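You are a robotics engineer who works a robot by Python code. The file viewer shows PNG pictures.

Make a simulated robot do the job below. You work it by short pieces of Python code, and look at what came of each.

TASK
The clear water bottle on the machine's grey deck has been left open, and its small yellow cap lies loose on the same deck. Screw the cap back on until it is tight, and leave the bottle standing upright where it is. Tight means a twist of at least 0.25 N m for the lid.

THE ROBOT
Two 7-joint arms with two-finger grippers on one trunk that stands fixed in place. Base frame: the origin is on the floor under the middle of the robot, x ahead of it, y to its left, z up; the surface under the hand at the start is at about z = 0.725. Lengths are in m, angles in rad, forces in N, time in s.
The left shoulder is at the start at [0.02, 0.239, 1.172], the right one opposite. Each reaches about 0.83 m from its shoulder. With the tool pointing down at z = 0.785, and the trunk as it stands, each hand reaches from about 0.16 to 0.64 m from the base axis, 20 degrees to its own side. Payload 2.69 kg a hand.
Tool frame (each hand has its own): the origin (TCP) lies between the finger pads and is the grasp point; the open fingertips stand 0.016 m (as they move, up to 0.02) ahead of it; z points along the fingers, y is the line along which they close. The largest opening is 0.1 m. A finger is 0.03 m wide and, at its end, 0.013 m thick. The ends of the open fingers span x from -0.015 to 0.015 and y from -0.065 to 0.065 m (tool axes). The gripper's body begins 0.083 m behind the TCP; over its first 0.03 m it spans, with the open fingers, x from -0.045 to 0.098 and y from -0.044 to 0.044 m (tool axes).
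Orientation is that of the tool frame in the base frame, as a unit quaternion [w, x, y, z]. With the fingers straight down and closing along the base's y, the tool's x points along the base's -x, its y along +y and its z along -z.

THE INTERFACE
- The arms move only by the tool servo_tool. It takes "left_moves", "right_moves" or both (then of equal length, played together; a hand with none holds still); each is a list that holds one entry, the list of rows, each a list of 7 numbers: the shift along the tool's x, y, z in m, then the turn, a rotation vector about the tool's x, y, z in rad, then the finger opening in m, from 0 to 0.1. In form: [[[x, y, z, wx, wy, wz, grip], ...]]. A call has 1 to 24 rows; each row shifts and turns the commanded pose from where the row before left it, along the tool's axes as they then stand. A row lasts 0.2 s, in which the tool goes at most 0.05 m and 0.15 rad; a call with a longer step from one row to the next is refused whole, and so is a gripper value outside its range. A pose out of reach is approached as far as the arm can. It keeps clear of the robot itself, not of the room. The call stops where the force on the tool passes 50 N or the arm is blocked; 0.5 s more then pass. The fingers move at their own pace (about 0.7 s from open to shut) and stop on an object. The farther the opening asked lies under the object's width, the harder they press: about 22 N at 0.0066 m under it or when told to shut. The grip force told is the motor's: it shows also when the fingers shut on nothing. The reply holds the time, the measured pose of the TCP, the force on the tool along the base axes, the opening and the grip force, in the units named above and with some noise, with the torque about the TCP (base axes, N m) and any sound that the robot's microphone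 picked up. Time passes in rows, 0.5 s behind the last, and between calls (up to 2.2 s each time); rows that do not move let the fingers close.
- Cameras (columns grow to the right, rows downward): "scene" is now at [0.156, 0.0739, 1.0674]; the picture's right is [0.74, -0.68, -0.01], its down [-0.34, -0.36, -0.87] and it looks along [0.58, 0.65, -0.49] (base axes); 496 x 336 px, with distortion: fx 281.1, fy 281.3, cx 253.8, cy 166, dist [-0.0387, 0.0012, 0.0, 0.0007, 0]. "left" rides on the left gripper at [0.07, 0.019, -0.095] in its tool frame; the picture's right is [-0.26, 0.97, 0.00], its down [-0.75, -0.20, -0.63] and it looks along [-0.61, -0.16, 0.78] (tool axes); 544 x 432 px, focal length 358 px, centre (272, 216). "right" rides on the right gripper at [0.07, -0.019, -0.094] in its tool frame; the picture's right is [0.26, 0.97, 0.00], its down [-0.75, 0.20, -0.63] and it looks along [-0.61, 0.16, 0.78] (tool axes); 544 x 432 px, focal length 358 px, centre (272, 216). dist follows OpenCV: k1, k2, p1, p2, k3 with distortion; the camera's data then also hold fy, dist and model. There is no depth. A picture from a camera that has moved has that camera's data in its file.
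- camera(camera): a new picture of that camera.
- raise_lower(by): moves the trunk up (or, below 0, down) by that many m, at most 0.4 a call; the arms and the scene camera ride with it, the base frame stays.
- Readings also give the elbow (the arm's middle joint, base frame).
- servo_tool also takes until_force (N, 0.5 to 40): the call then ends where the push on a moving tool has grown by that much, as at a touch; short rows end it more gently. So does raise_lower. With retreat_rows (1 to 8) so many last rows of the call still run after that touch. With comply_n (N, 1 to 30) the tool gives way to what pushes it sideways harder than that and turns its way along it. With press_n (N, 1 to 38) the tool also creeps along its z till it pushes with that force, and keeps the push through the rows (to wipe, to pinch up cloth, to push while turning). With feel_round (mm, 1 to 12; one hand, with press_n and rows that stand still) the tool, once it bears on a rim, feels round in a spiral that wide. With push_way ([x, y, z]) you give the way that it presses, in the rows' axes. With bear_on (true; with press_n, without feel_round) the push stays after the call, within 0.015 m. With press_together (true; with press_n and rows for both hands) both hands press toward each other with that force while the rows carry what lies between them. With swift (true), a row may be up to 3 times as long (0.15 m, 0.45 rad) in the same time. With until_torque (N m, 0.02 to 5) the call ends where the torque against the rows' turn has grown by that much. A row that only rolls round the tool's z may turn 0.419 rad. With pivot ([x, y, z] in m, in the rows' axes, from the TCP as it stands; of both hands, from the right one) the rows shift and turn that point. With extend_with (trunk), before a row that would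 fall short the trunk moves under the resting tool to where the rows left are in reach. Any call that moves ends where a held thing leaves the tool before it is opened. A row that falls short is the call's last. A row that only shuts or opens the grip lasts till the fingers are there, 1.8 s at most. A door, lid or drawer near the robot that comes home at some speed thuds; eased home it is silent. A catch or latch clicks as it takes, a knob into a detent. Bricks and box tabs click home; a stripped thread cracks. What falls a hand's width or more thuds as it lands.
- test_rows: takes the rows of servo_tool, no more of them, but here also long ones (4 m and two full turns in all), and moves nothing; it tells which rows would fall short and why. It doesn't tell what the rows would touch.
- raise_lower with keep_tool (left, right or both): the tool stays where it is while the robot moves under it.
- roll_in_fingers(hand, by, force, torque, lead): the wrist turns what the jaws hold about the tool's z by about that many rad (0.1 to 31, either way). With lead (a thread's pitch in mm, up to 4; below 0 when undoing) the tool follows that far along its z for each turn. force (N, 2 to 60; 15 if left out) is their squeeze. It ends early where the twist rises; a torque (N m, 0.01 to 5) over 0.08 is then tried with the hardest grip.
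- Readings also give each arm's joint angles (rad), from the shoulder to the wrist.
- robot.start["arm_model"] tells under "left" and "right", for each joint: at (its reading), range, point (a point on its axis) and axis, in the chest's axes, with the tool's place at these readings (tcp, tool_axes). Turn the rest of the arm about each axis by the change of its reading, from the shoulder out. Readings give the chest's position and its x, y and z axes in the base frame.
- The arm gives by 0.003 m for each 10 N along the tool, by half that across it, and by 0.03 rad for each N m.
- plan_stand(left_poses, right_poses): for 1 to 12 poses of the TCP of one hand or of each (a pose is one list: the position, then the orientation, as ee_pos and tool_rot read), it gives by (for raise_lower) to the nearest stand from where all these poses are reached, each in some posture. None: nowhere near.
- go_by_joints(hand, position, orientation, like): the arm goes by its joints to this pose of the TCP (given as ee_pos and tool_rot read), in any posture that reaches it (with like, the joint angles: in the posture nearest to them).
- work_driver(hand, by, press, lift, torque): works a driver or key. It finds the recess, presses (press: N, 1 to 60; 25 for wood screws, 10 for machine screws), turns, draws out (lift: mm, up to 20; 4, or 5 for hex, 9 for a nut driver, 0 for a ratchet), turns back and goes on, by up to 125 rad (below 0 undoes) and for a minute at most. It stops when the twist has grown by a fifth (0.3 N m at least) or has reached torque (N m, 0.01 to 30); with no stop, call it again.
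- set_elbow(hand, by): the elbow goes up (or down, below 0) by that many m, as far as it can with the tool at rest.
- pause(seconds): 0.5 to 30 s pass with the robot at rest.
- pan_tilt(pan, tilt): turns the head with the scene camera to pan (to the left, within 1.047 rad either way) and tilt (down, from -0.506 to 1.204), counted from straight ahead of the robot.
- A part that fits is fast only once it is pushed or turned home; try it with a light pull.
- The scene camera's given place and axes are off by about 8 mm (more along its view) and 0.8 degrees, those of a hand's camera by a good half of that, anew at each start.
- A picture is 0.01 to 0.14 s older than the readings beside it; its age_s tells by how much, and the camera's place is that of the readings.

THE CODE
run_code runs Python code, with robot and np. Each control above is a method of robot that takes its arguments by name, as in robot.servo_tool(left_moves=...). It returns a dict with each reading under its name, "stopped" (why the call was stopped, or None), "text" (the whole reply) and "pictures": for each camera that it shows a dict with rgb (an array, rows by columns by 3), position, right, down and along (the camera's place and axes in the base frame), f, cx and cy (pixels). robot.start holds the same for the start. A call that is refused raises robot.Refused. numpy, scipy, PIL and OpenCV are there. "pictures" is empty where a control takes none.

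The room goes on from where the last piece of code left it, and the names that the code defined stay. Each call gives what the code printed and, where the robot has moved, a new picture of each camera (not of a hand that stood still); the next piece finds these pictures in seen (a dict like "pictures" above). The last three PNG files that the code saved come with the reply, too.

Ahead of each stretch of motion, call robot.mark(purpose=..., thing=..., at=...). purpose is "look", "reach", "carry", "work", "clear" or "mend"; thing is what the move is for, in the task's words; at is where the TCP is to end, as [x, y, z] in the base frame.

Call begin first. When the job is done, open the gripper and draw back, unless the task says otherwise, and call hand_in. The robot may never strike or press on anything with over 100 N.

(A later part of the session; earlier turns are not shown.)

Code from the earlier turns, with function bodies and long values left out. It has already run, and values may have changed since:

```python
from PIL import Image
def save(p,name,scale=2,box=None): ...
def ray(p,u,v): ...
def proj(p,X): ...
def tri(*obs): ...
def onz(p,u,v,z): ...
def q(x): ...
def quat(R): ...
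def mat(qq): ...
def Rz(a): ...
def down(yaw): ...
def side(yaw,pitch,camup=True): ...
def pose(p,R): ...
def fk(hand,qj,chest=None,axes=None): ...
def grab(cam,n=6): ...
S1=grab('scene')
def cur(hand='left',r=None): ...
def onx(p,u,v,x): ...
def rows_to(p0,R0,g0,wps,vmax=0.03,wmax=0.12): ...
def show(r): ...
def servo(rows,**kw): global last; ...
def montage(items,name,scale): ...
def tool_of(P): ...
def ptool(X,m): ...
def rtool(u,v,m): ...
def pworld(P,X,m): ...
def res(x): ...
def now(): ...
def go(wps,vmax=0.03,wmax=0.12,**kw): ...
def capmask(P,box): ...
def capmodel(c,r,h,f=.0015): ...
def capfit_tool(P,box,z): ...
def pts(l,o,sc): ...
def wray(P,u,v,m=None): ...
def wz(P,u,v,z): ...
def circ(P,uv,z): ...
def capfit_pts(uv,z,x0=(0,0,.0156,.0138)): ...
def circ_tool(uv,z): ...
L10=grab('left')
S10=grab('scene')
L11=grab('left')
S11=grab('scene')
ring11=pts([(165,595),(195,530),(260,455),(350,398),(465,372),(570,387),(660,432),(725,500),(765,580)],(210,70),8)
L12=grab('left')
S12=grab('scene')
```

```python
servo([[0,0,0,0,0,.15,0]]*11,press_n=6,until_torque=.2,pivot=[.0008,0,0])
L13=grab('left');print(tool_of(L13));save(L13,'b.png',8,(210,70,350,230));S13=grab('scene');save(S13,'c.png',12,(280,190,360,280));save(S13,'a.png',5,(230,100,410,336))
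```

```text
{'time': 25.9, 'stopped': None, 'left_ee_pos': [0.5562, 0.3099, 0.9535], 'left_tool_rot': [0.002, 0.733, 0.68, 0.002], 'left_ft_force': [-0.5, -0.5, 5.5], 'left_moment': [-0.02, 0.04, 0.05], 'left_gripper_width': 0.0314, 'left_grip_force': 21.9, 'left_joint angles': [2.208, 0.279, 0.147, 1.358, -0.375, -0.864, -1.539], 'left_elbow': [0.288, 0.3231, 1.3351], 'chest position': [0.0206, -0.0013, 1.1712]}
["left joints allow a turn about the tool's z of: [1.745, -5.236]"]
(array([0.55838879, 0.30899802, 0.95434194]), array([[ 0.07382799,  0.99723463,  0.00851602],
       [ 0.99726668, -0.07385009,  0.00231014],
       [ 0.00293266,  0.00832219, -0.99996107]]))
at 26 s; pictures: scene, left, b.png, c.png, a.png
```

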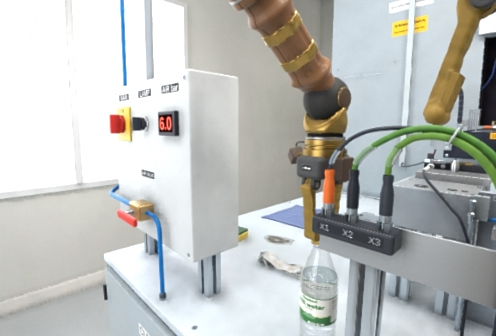

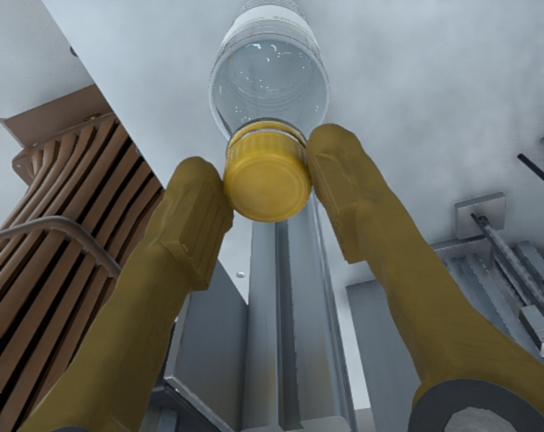

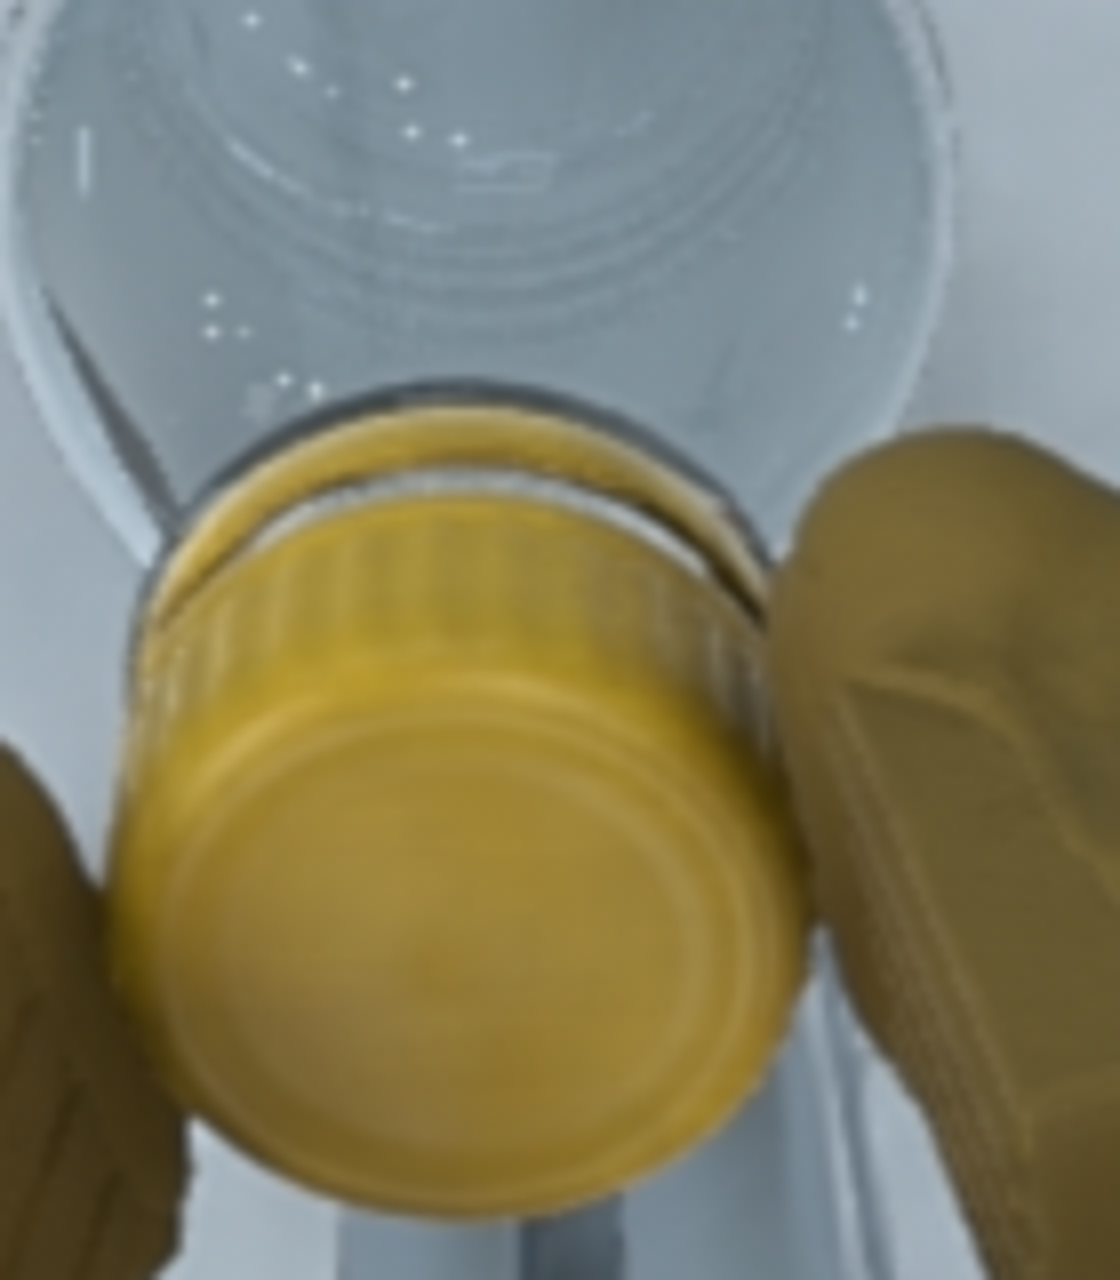

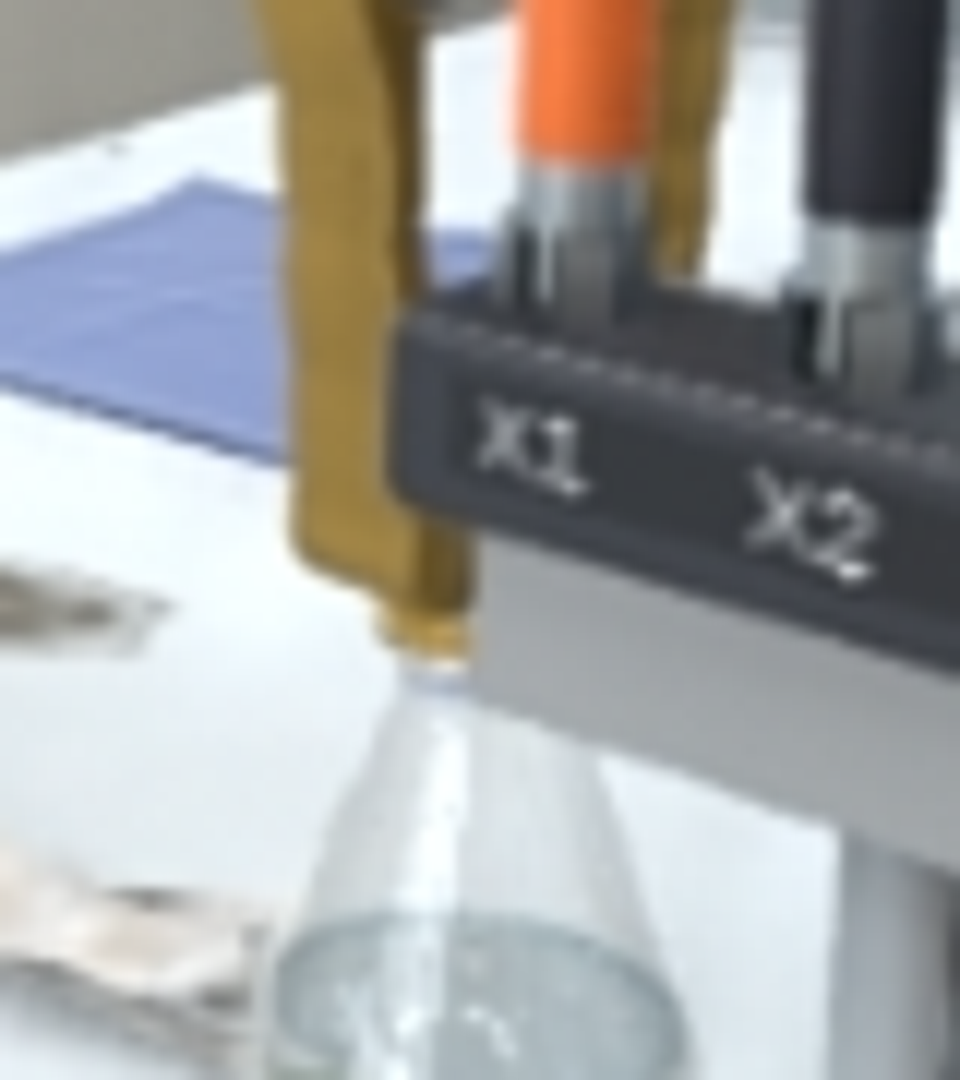

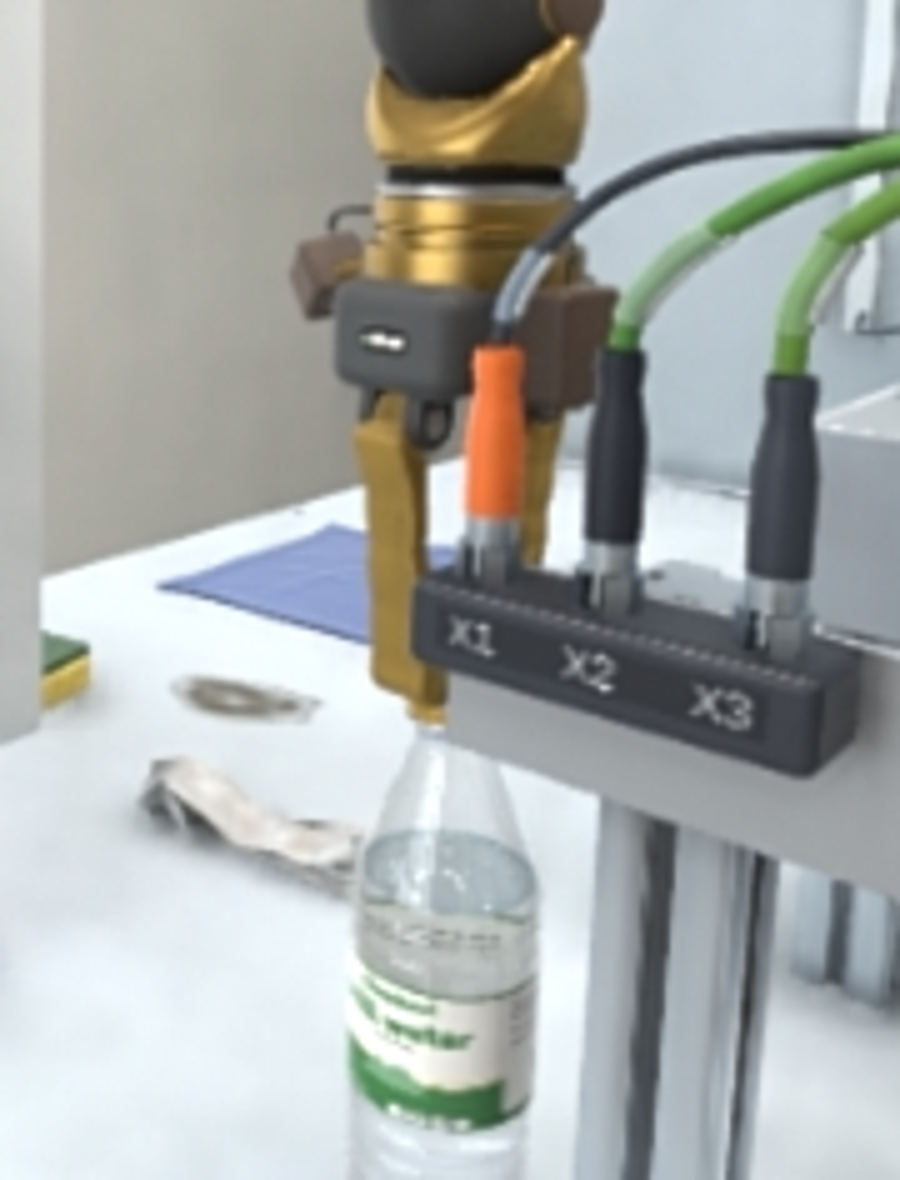

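```python
def look(tag):
    L=grab('left',4);S=grab('scene',4);PICS[tag]=(L,S);p,R=tool_of(L)
    print('tool',p.round(4),'yaw',np.degrees(np.arctan2(-R[1,0],-R[0,0])).round(1),'z axis',R[:,2].round(4))
    save(L,'b.png',7,(190,0,350,230))
    ims=[Image.fromarray(x['rgb']).crop((285,205,350,336)).resize((520,1048),Image.BICUBIC) for x in (S1,S)]
    o=Image.new('RGB',(1040,1048));o.paste(ims[0],(0,0));o.paste(ims[1],(520,0));o.save('c.png')
PICS={}
rows=[[0,0,0,0,0,.15,0]]*10
print(robot.test_rows(left_moves=[rows])['text'])
servo(rows,press_n=8,until_torque=.2,pivot=[.0008,0,0]);look('t1')
```

```text
every row is in reach
{'time': 28.5, 'stopped': None, 'left_ee_pos': [0.5558, 0.3091, 0.9507], 'left_tool_rot': [0.0, 1.0, -0.002, 0.004], 'left_ft_force': [1.1, -0.7, 6.7], 'left_moment': [-0.15, -0.08, 0.05], 'left_gripper_width': 0.0314, 'left_grip_force': 22.1, 'left_joint angles': [2.149, 0.466, 0.424, 1.36, -0.752, -0.97, -2.819], 'left_elbow': [0.2777, 0.3724, 1.3116], 'chest position': [0.0205, -0.0015, 1.1712]}
["left joints allow a turn about the tool's z of: [0.175, -6.283]"]
tool [0.5571 0.3082 0.9532] yaw 179.9 z axis [ 8.e-03  5.e-04 -1.e+00]
at 29 s; pictures: scene, left, b.png, c.png
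```

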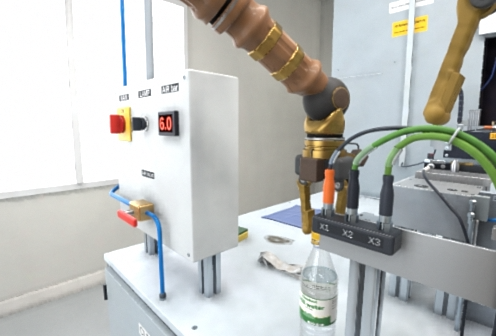

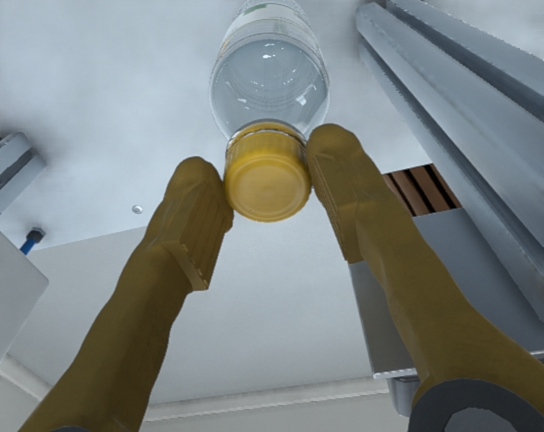

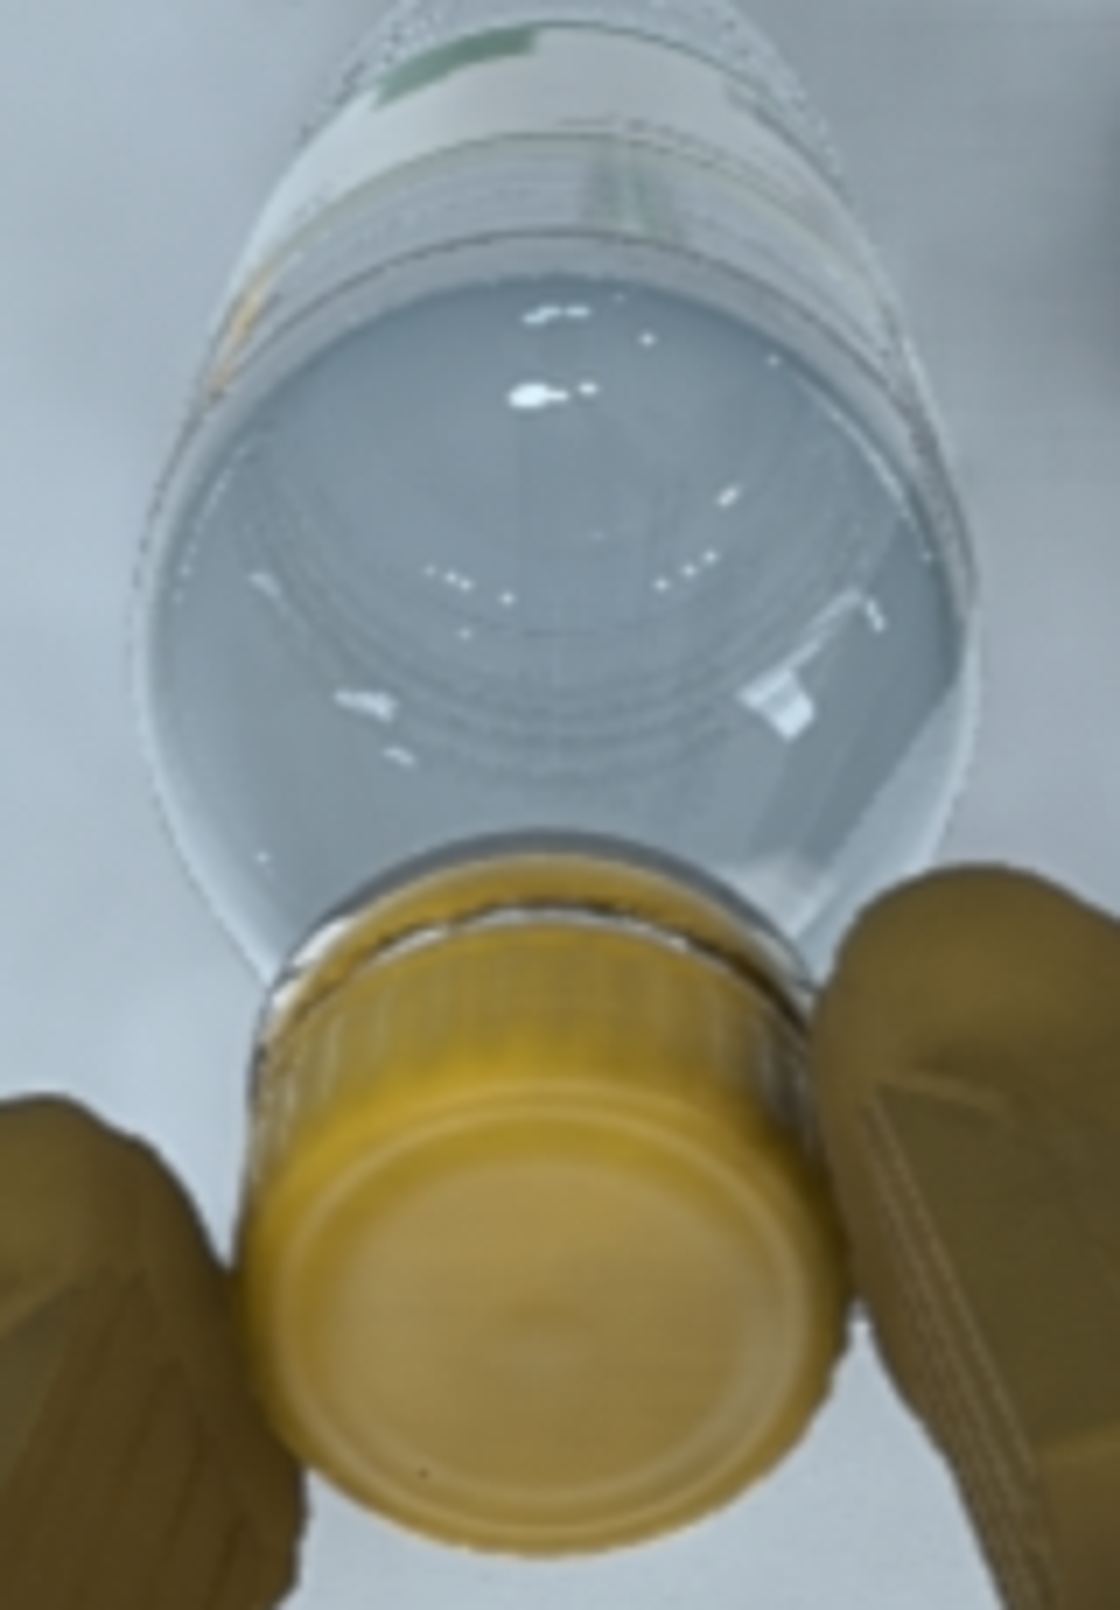

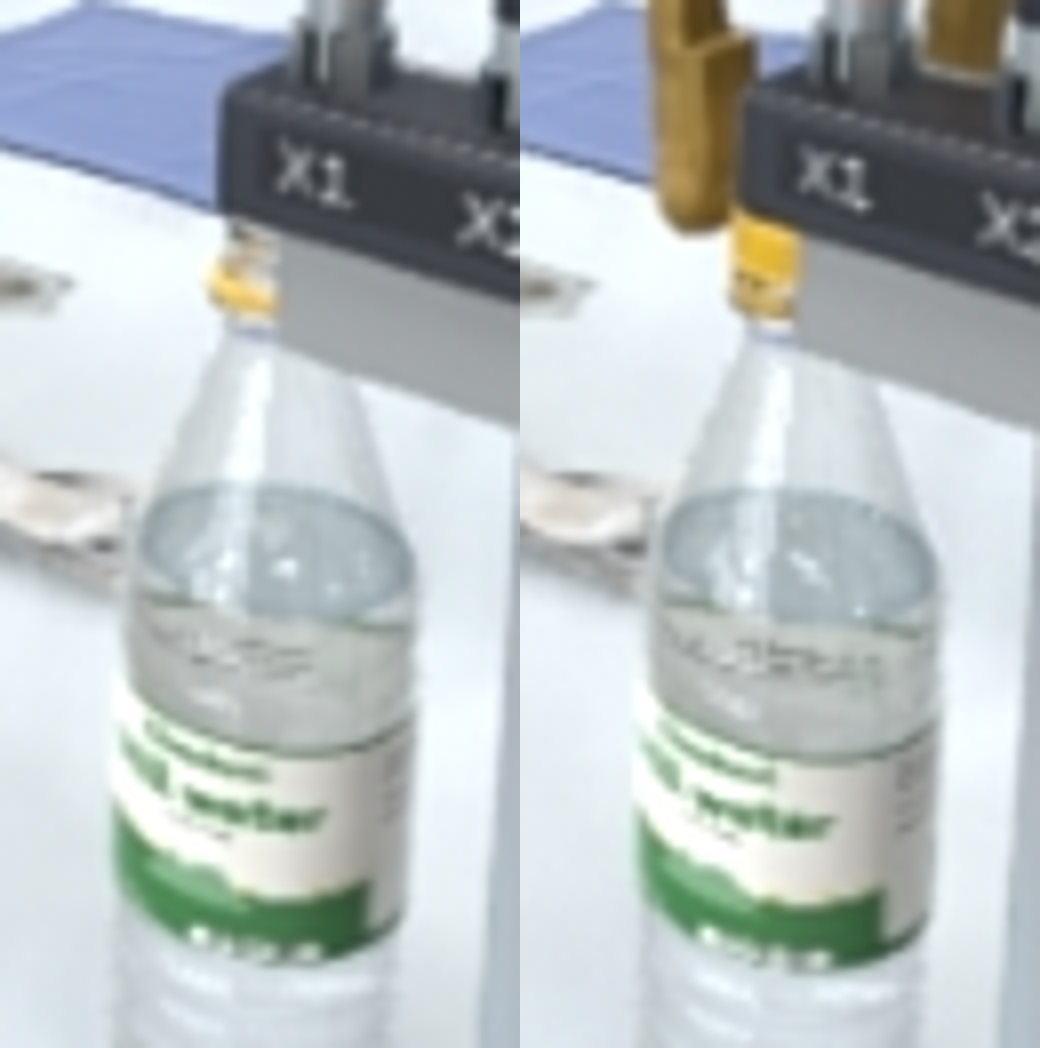

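```python
rows=[[0,0,-.002,0,0,0,0],[0,-.0012,0,0,0,0,.039],[0,0,0,0,0,0,.039]]+[[0,0,0,0,0,-.225,.039]]*14
print(robot.test_rows(left_moves=[rows])['text'])
servo(rows);look('back1')
```

```text
every row is in reach
{'time': 32.6, 'stopped': None, 'left_ee_pos': [0.5546, 0.3104, 0.9491], 'left_tool_rot': [0.003, -0.002, 1.0, 0.0], 'left_ft_force': [0.5, -0.8, -0.1], 'left_moment': [-0.02, 0.0, 0.03], 'left_gripper_width': 0.0394, 'left_grip_force': 0.0, 'left_joint angles': [2.206, 0.056, -0.154, 1.361, 0.124, -0.829, -0.213], 'left_elbow': [0.2963, 0.2593, 1.3414], 'chest position': [0.0209, -0.001, 1.1712]}
["left joints allow a turn about the tool's z of: [3.316, -3.665]"]
tool [0.5559 0.3097 0.9524] yaw 0.3 z axis [ 0.006   0.0019 -1.    ]
at 33 s; pictures: scene, left, b.png, c.png
```

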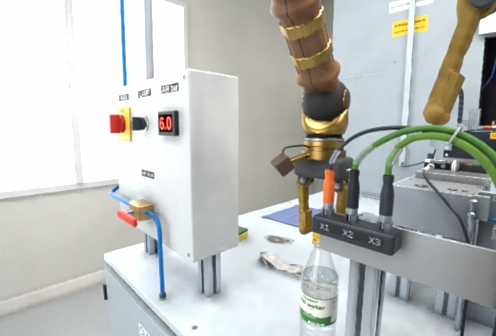

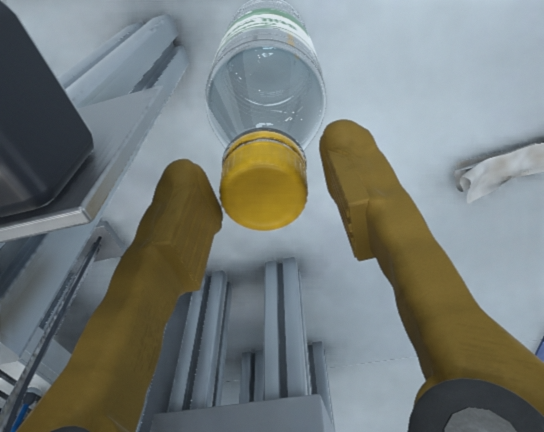

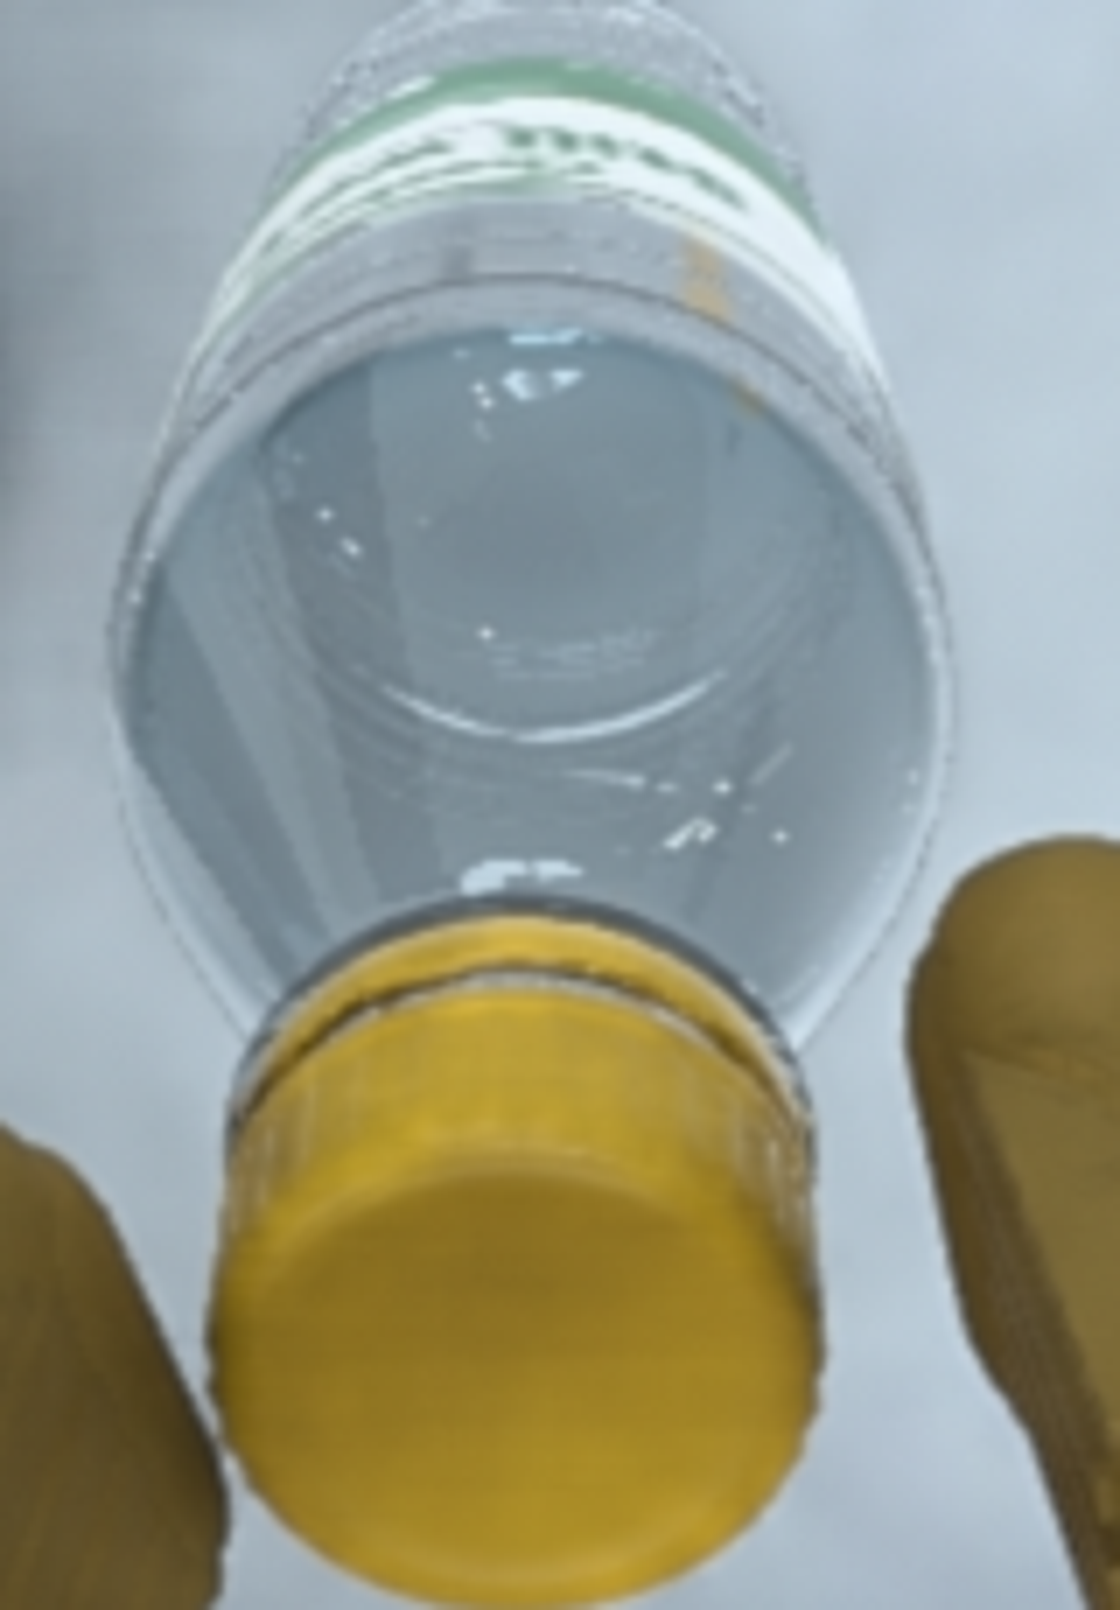

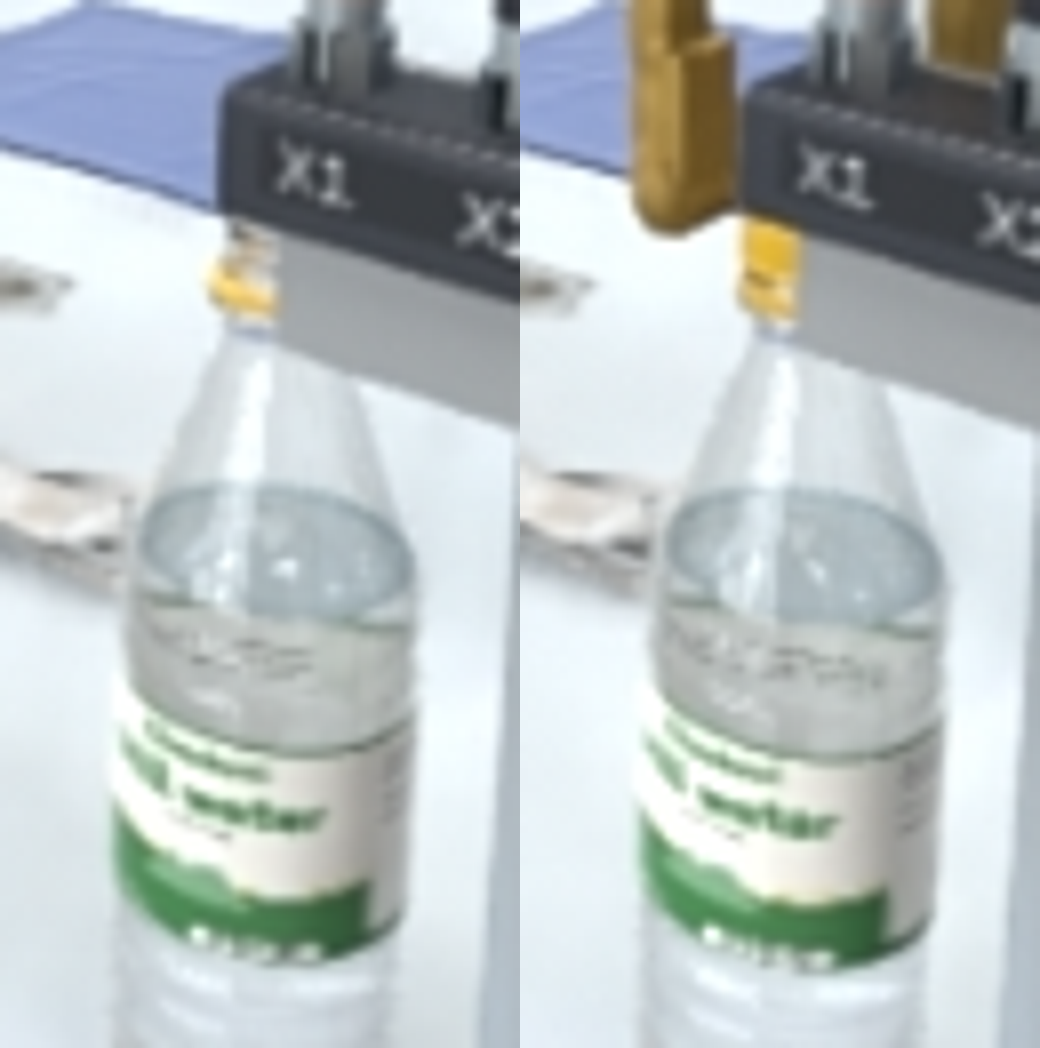

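```python
Lb=PICS['back1'][0]
capb=pts([(235,1160),(275,1090),(340,1028),(430,992),(520,980),(620,993),(700,1030),(765,1090),(805,1170),(210,1340),(225,1430),(280,1520),(380,1585),(520,1610),(650,1587),(750,1522),(810,1430),(826,1350)],(190,0),7)
for z in(.018,.020,.022):print(z,capfit_pts(capb,z))
```

```text
0.018 (array([-0.0005, -0.0014,  0.0155,  0.0134]), np.float64(0.67))
0.02 (array([-0.0018, -0.0018,  0.0157,  0.0136]), np.float64(0.67))
0.022 (array([-0.003 , -0.0022,  0.016 ,  0.0138]), np.float64(0.67))
at 33 s; pictures: none, as the robot has not moved
```

```python
servo([[-.0012,-.0017,-.0025,0,0,0,.039],[0,0,0,0,0,0,0],[0,0,0,0,0,0,0]])
La=grab('left',3);print(tool_of(La)[0]);save(La,'a.png',7,(190,0,350,230))
servo([[.0006,.0001,0,0,.003,0,0]]*5+[[0,0,0,0,0,0,0]]*3,press_n=18);look('p2')
```

```text
{'time': 34.0, 'stopped': None, 'left_ee_pos': [0.5545, 0.3086, 0.951], 'left_tool_rot': [-0.002, -0.003, 1.0, 0.001], 'left_ft_force': [0.0, -0.3, -0.5], 'left_moment': [-0.01, -0.02, 0.01], 'left_gripper_width': 0.0314, 'left_grip_force': 21.7, 'left_joint angles': [2.204, 0.052, -0.152, 1.351, 0.124, -0.841, -0.209], 'left_elbow': [0.2981, 0.262, 1.3373], 'chest position': [0.0213, -0.0009, 1.1712]}
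["left joints allow a turn about the tool's z of: [3.316, -3.491]"]
[0.55674968 0.30827256 0.95347959]
{'time': 35.8, 'stopped': None, 'left_ee_pos': [0.5556, 0.308, 0.951], 'left_tool_rot': [0.001, -0.002, 1.0, 0.002], 'left_ft_force': [1.6, -0.3, 18.2], 'left_moment': [0.02, -0.11, 0.06], 'left_gripper_width': 0.0314, 'left_grip_force': 22.1, 'left_joint angles': [2.201, 0.054, -0.152, 1.349, 0.124, -0.838, -0.209], 'left_elbow': [0.2967, 0.26, 1.3394], 'chest position': [0.0196, -0.0005, 1.1722]}
["left joints allow a turn about the tool's z of: [3.316, -3.665]"]
tool [0.5568 0.3084 0.9535] yaw 0.4 z axis [ 0.002  0.002 -1.   ]
at 36 s; pictures: scene, left, a.png, b.png, c.png
```

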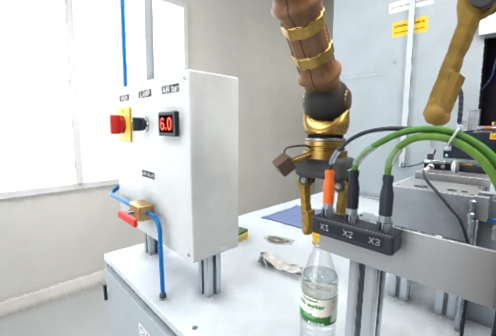

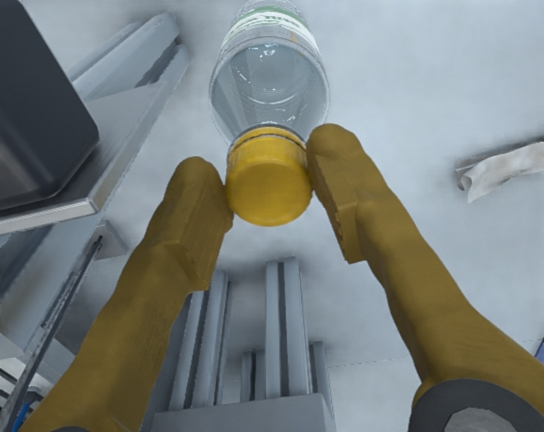

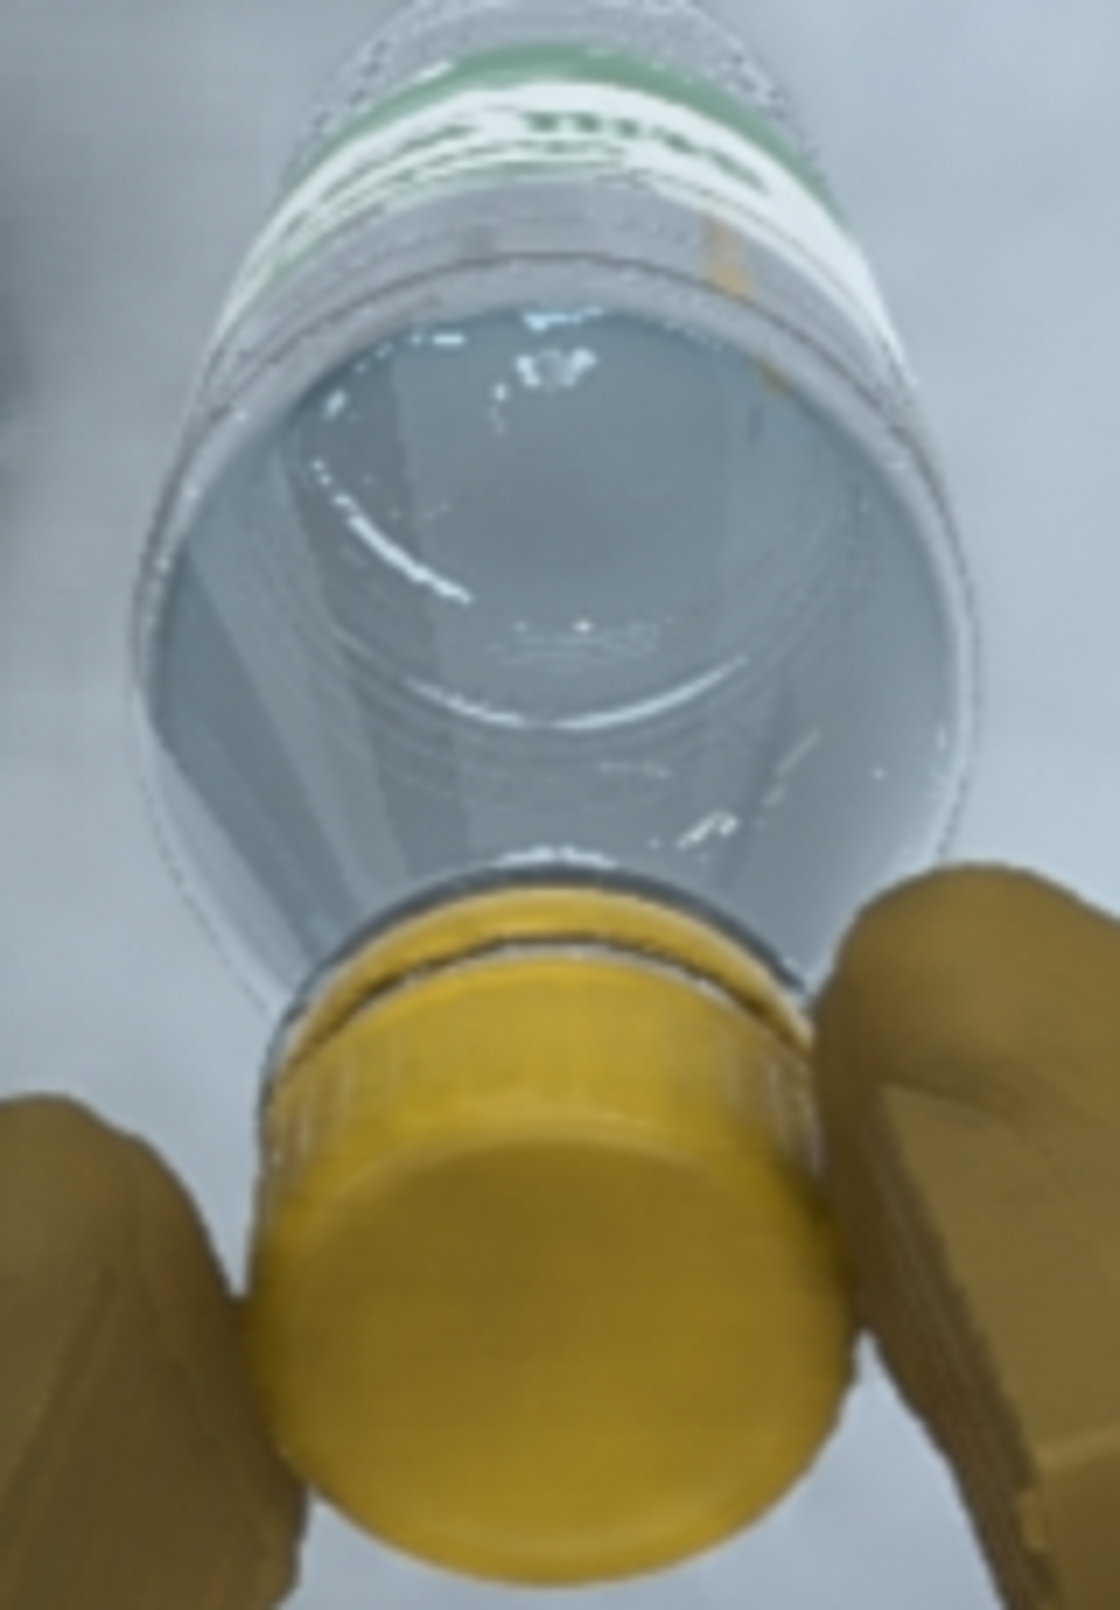

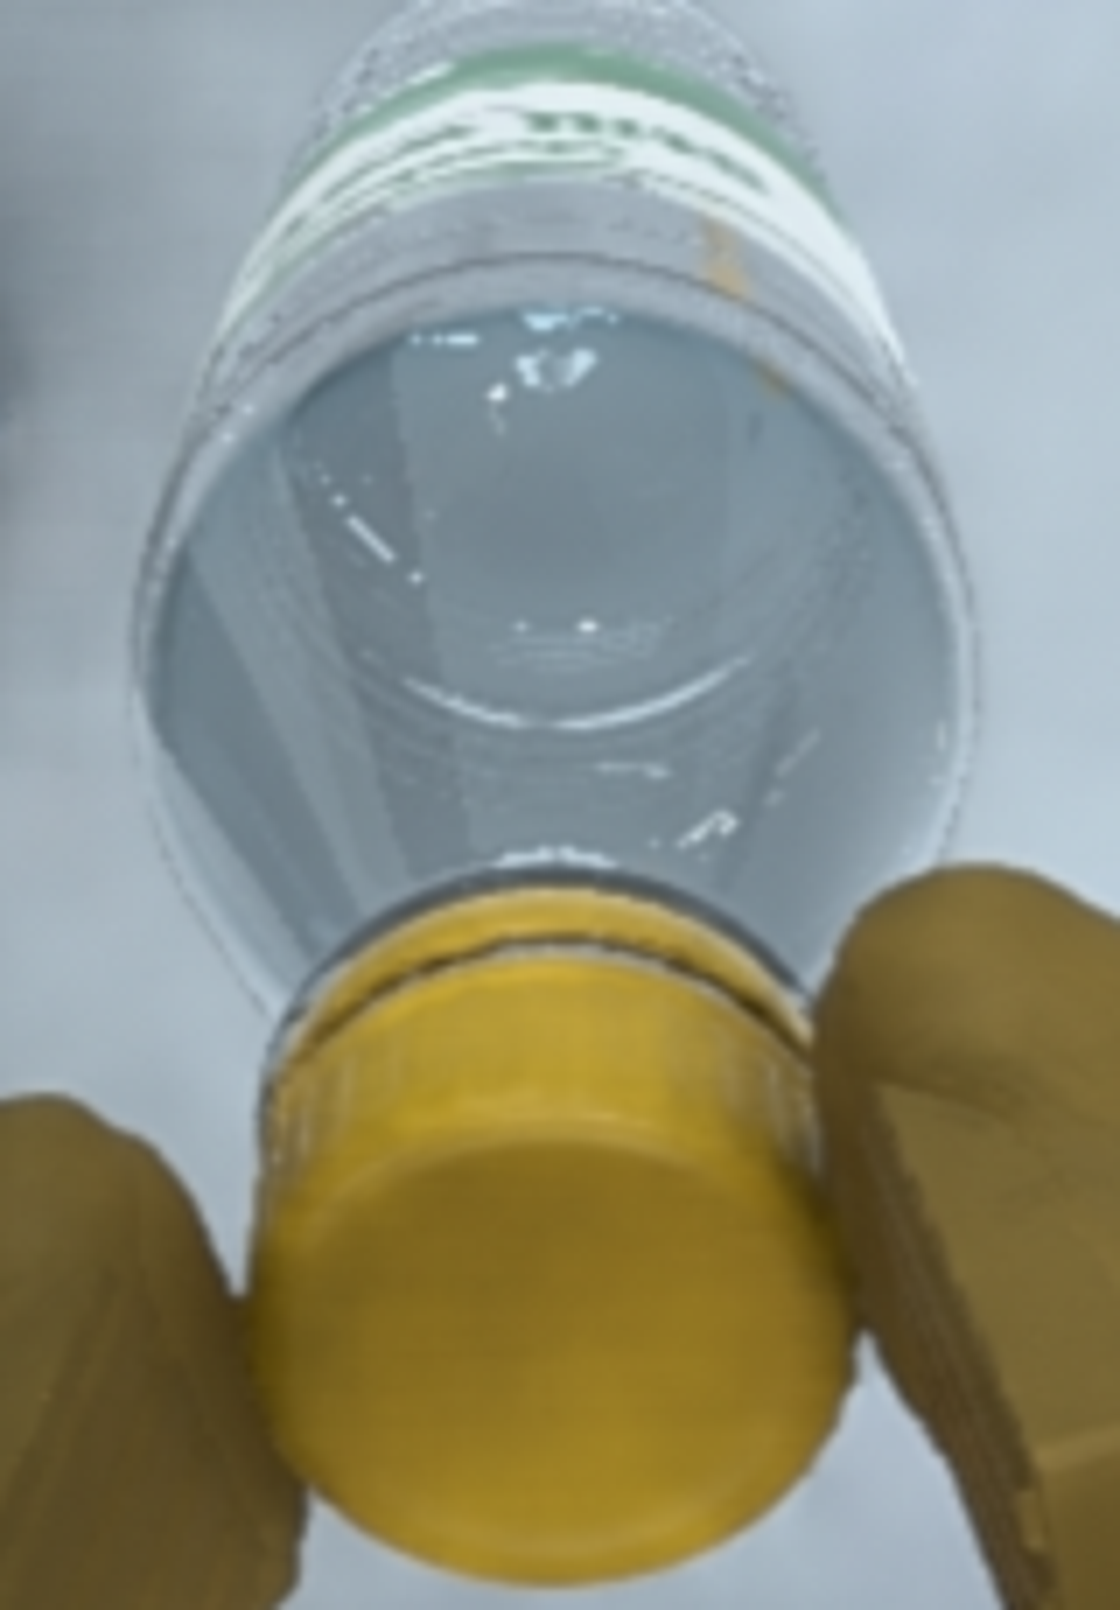

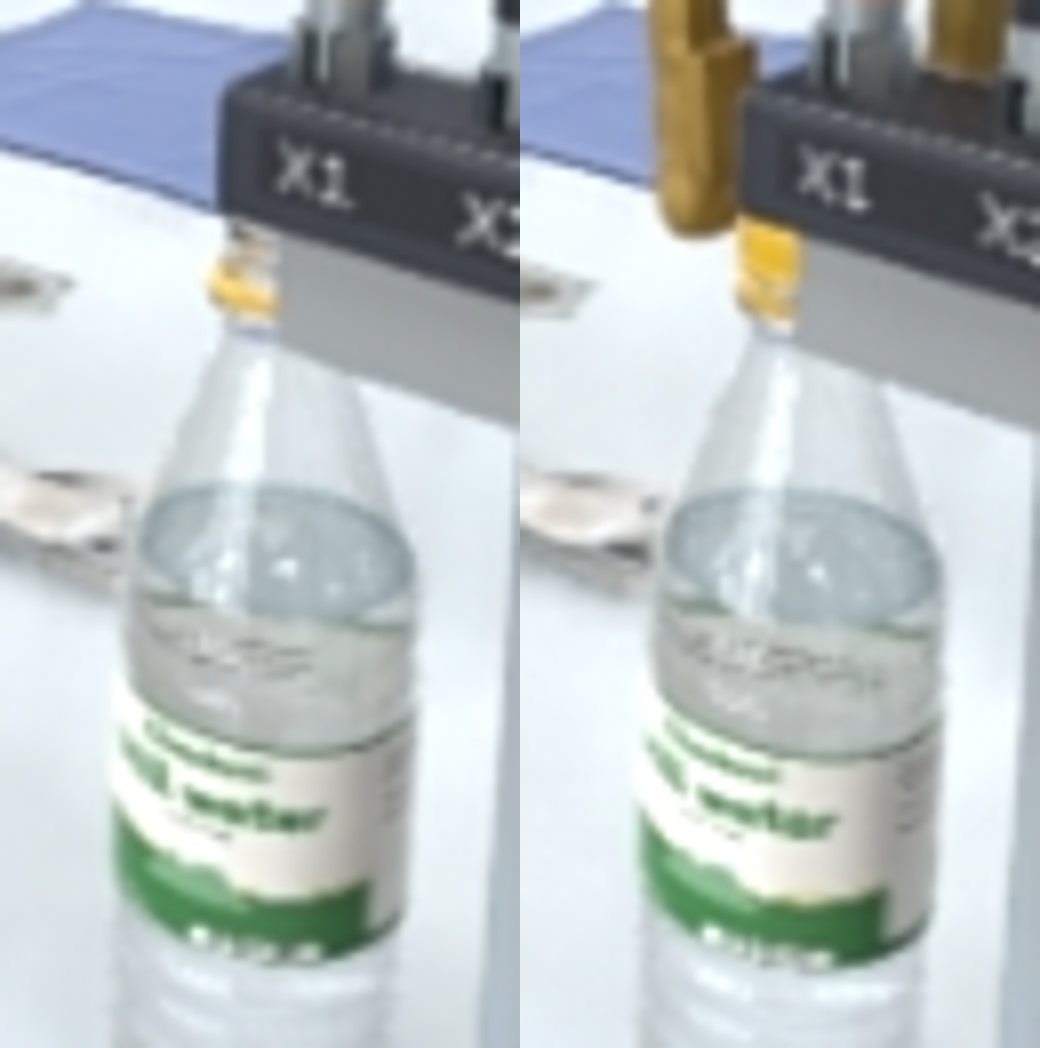

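```python
servo([[0,0,0,0,0,.13,0]]*24,press_n=18,until_torque=.14);look('t2')
```

```text
{'time': 42.1, 'stopped': None, 'left_ee_pos': [0.5549, 0.3081, 0.9496], 'left_tool_rot': [-0.001, 1.0, 0.016, -0.004], 'left_ft_force': [1.3, -0.5, 16.5], 'left_moment': [-0.05, 0.02, 0.19], 'left_gripper_width': 0.0314, 'left_grip_force': 22.3, 'left_joint angles': [2.135, 0.464, 0.435, 1.34, -0.752, -0.993, -2.789], 'left_elbow': [0.2821, 0.3702, 1.3043], 'chest position': [0.0195, -0.0004, 1.1722]}
["left joints allow a turn about the tool's z of: [0.175, -6.283]"]
tool [0.5564 0.3072 0.9507] yaw -178.3 z axis [-0.0087 -0.     -1.    ]
at 42 s; pictures: scene, left, b.png, c.png
```

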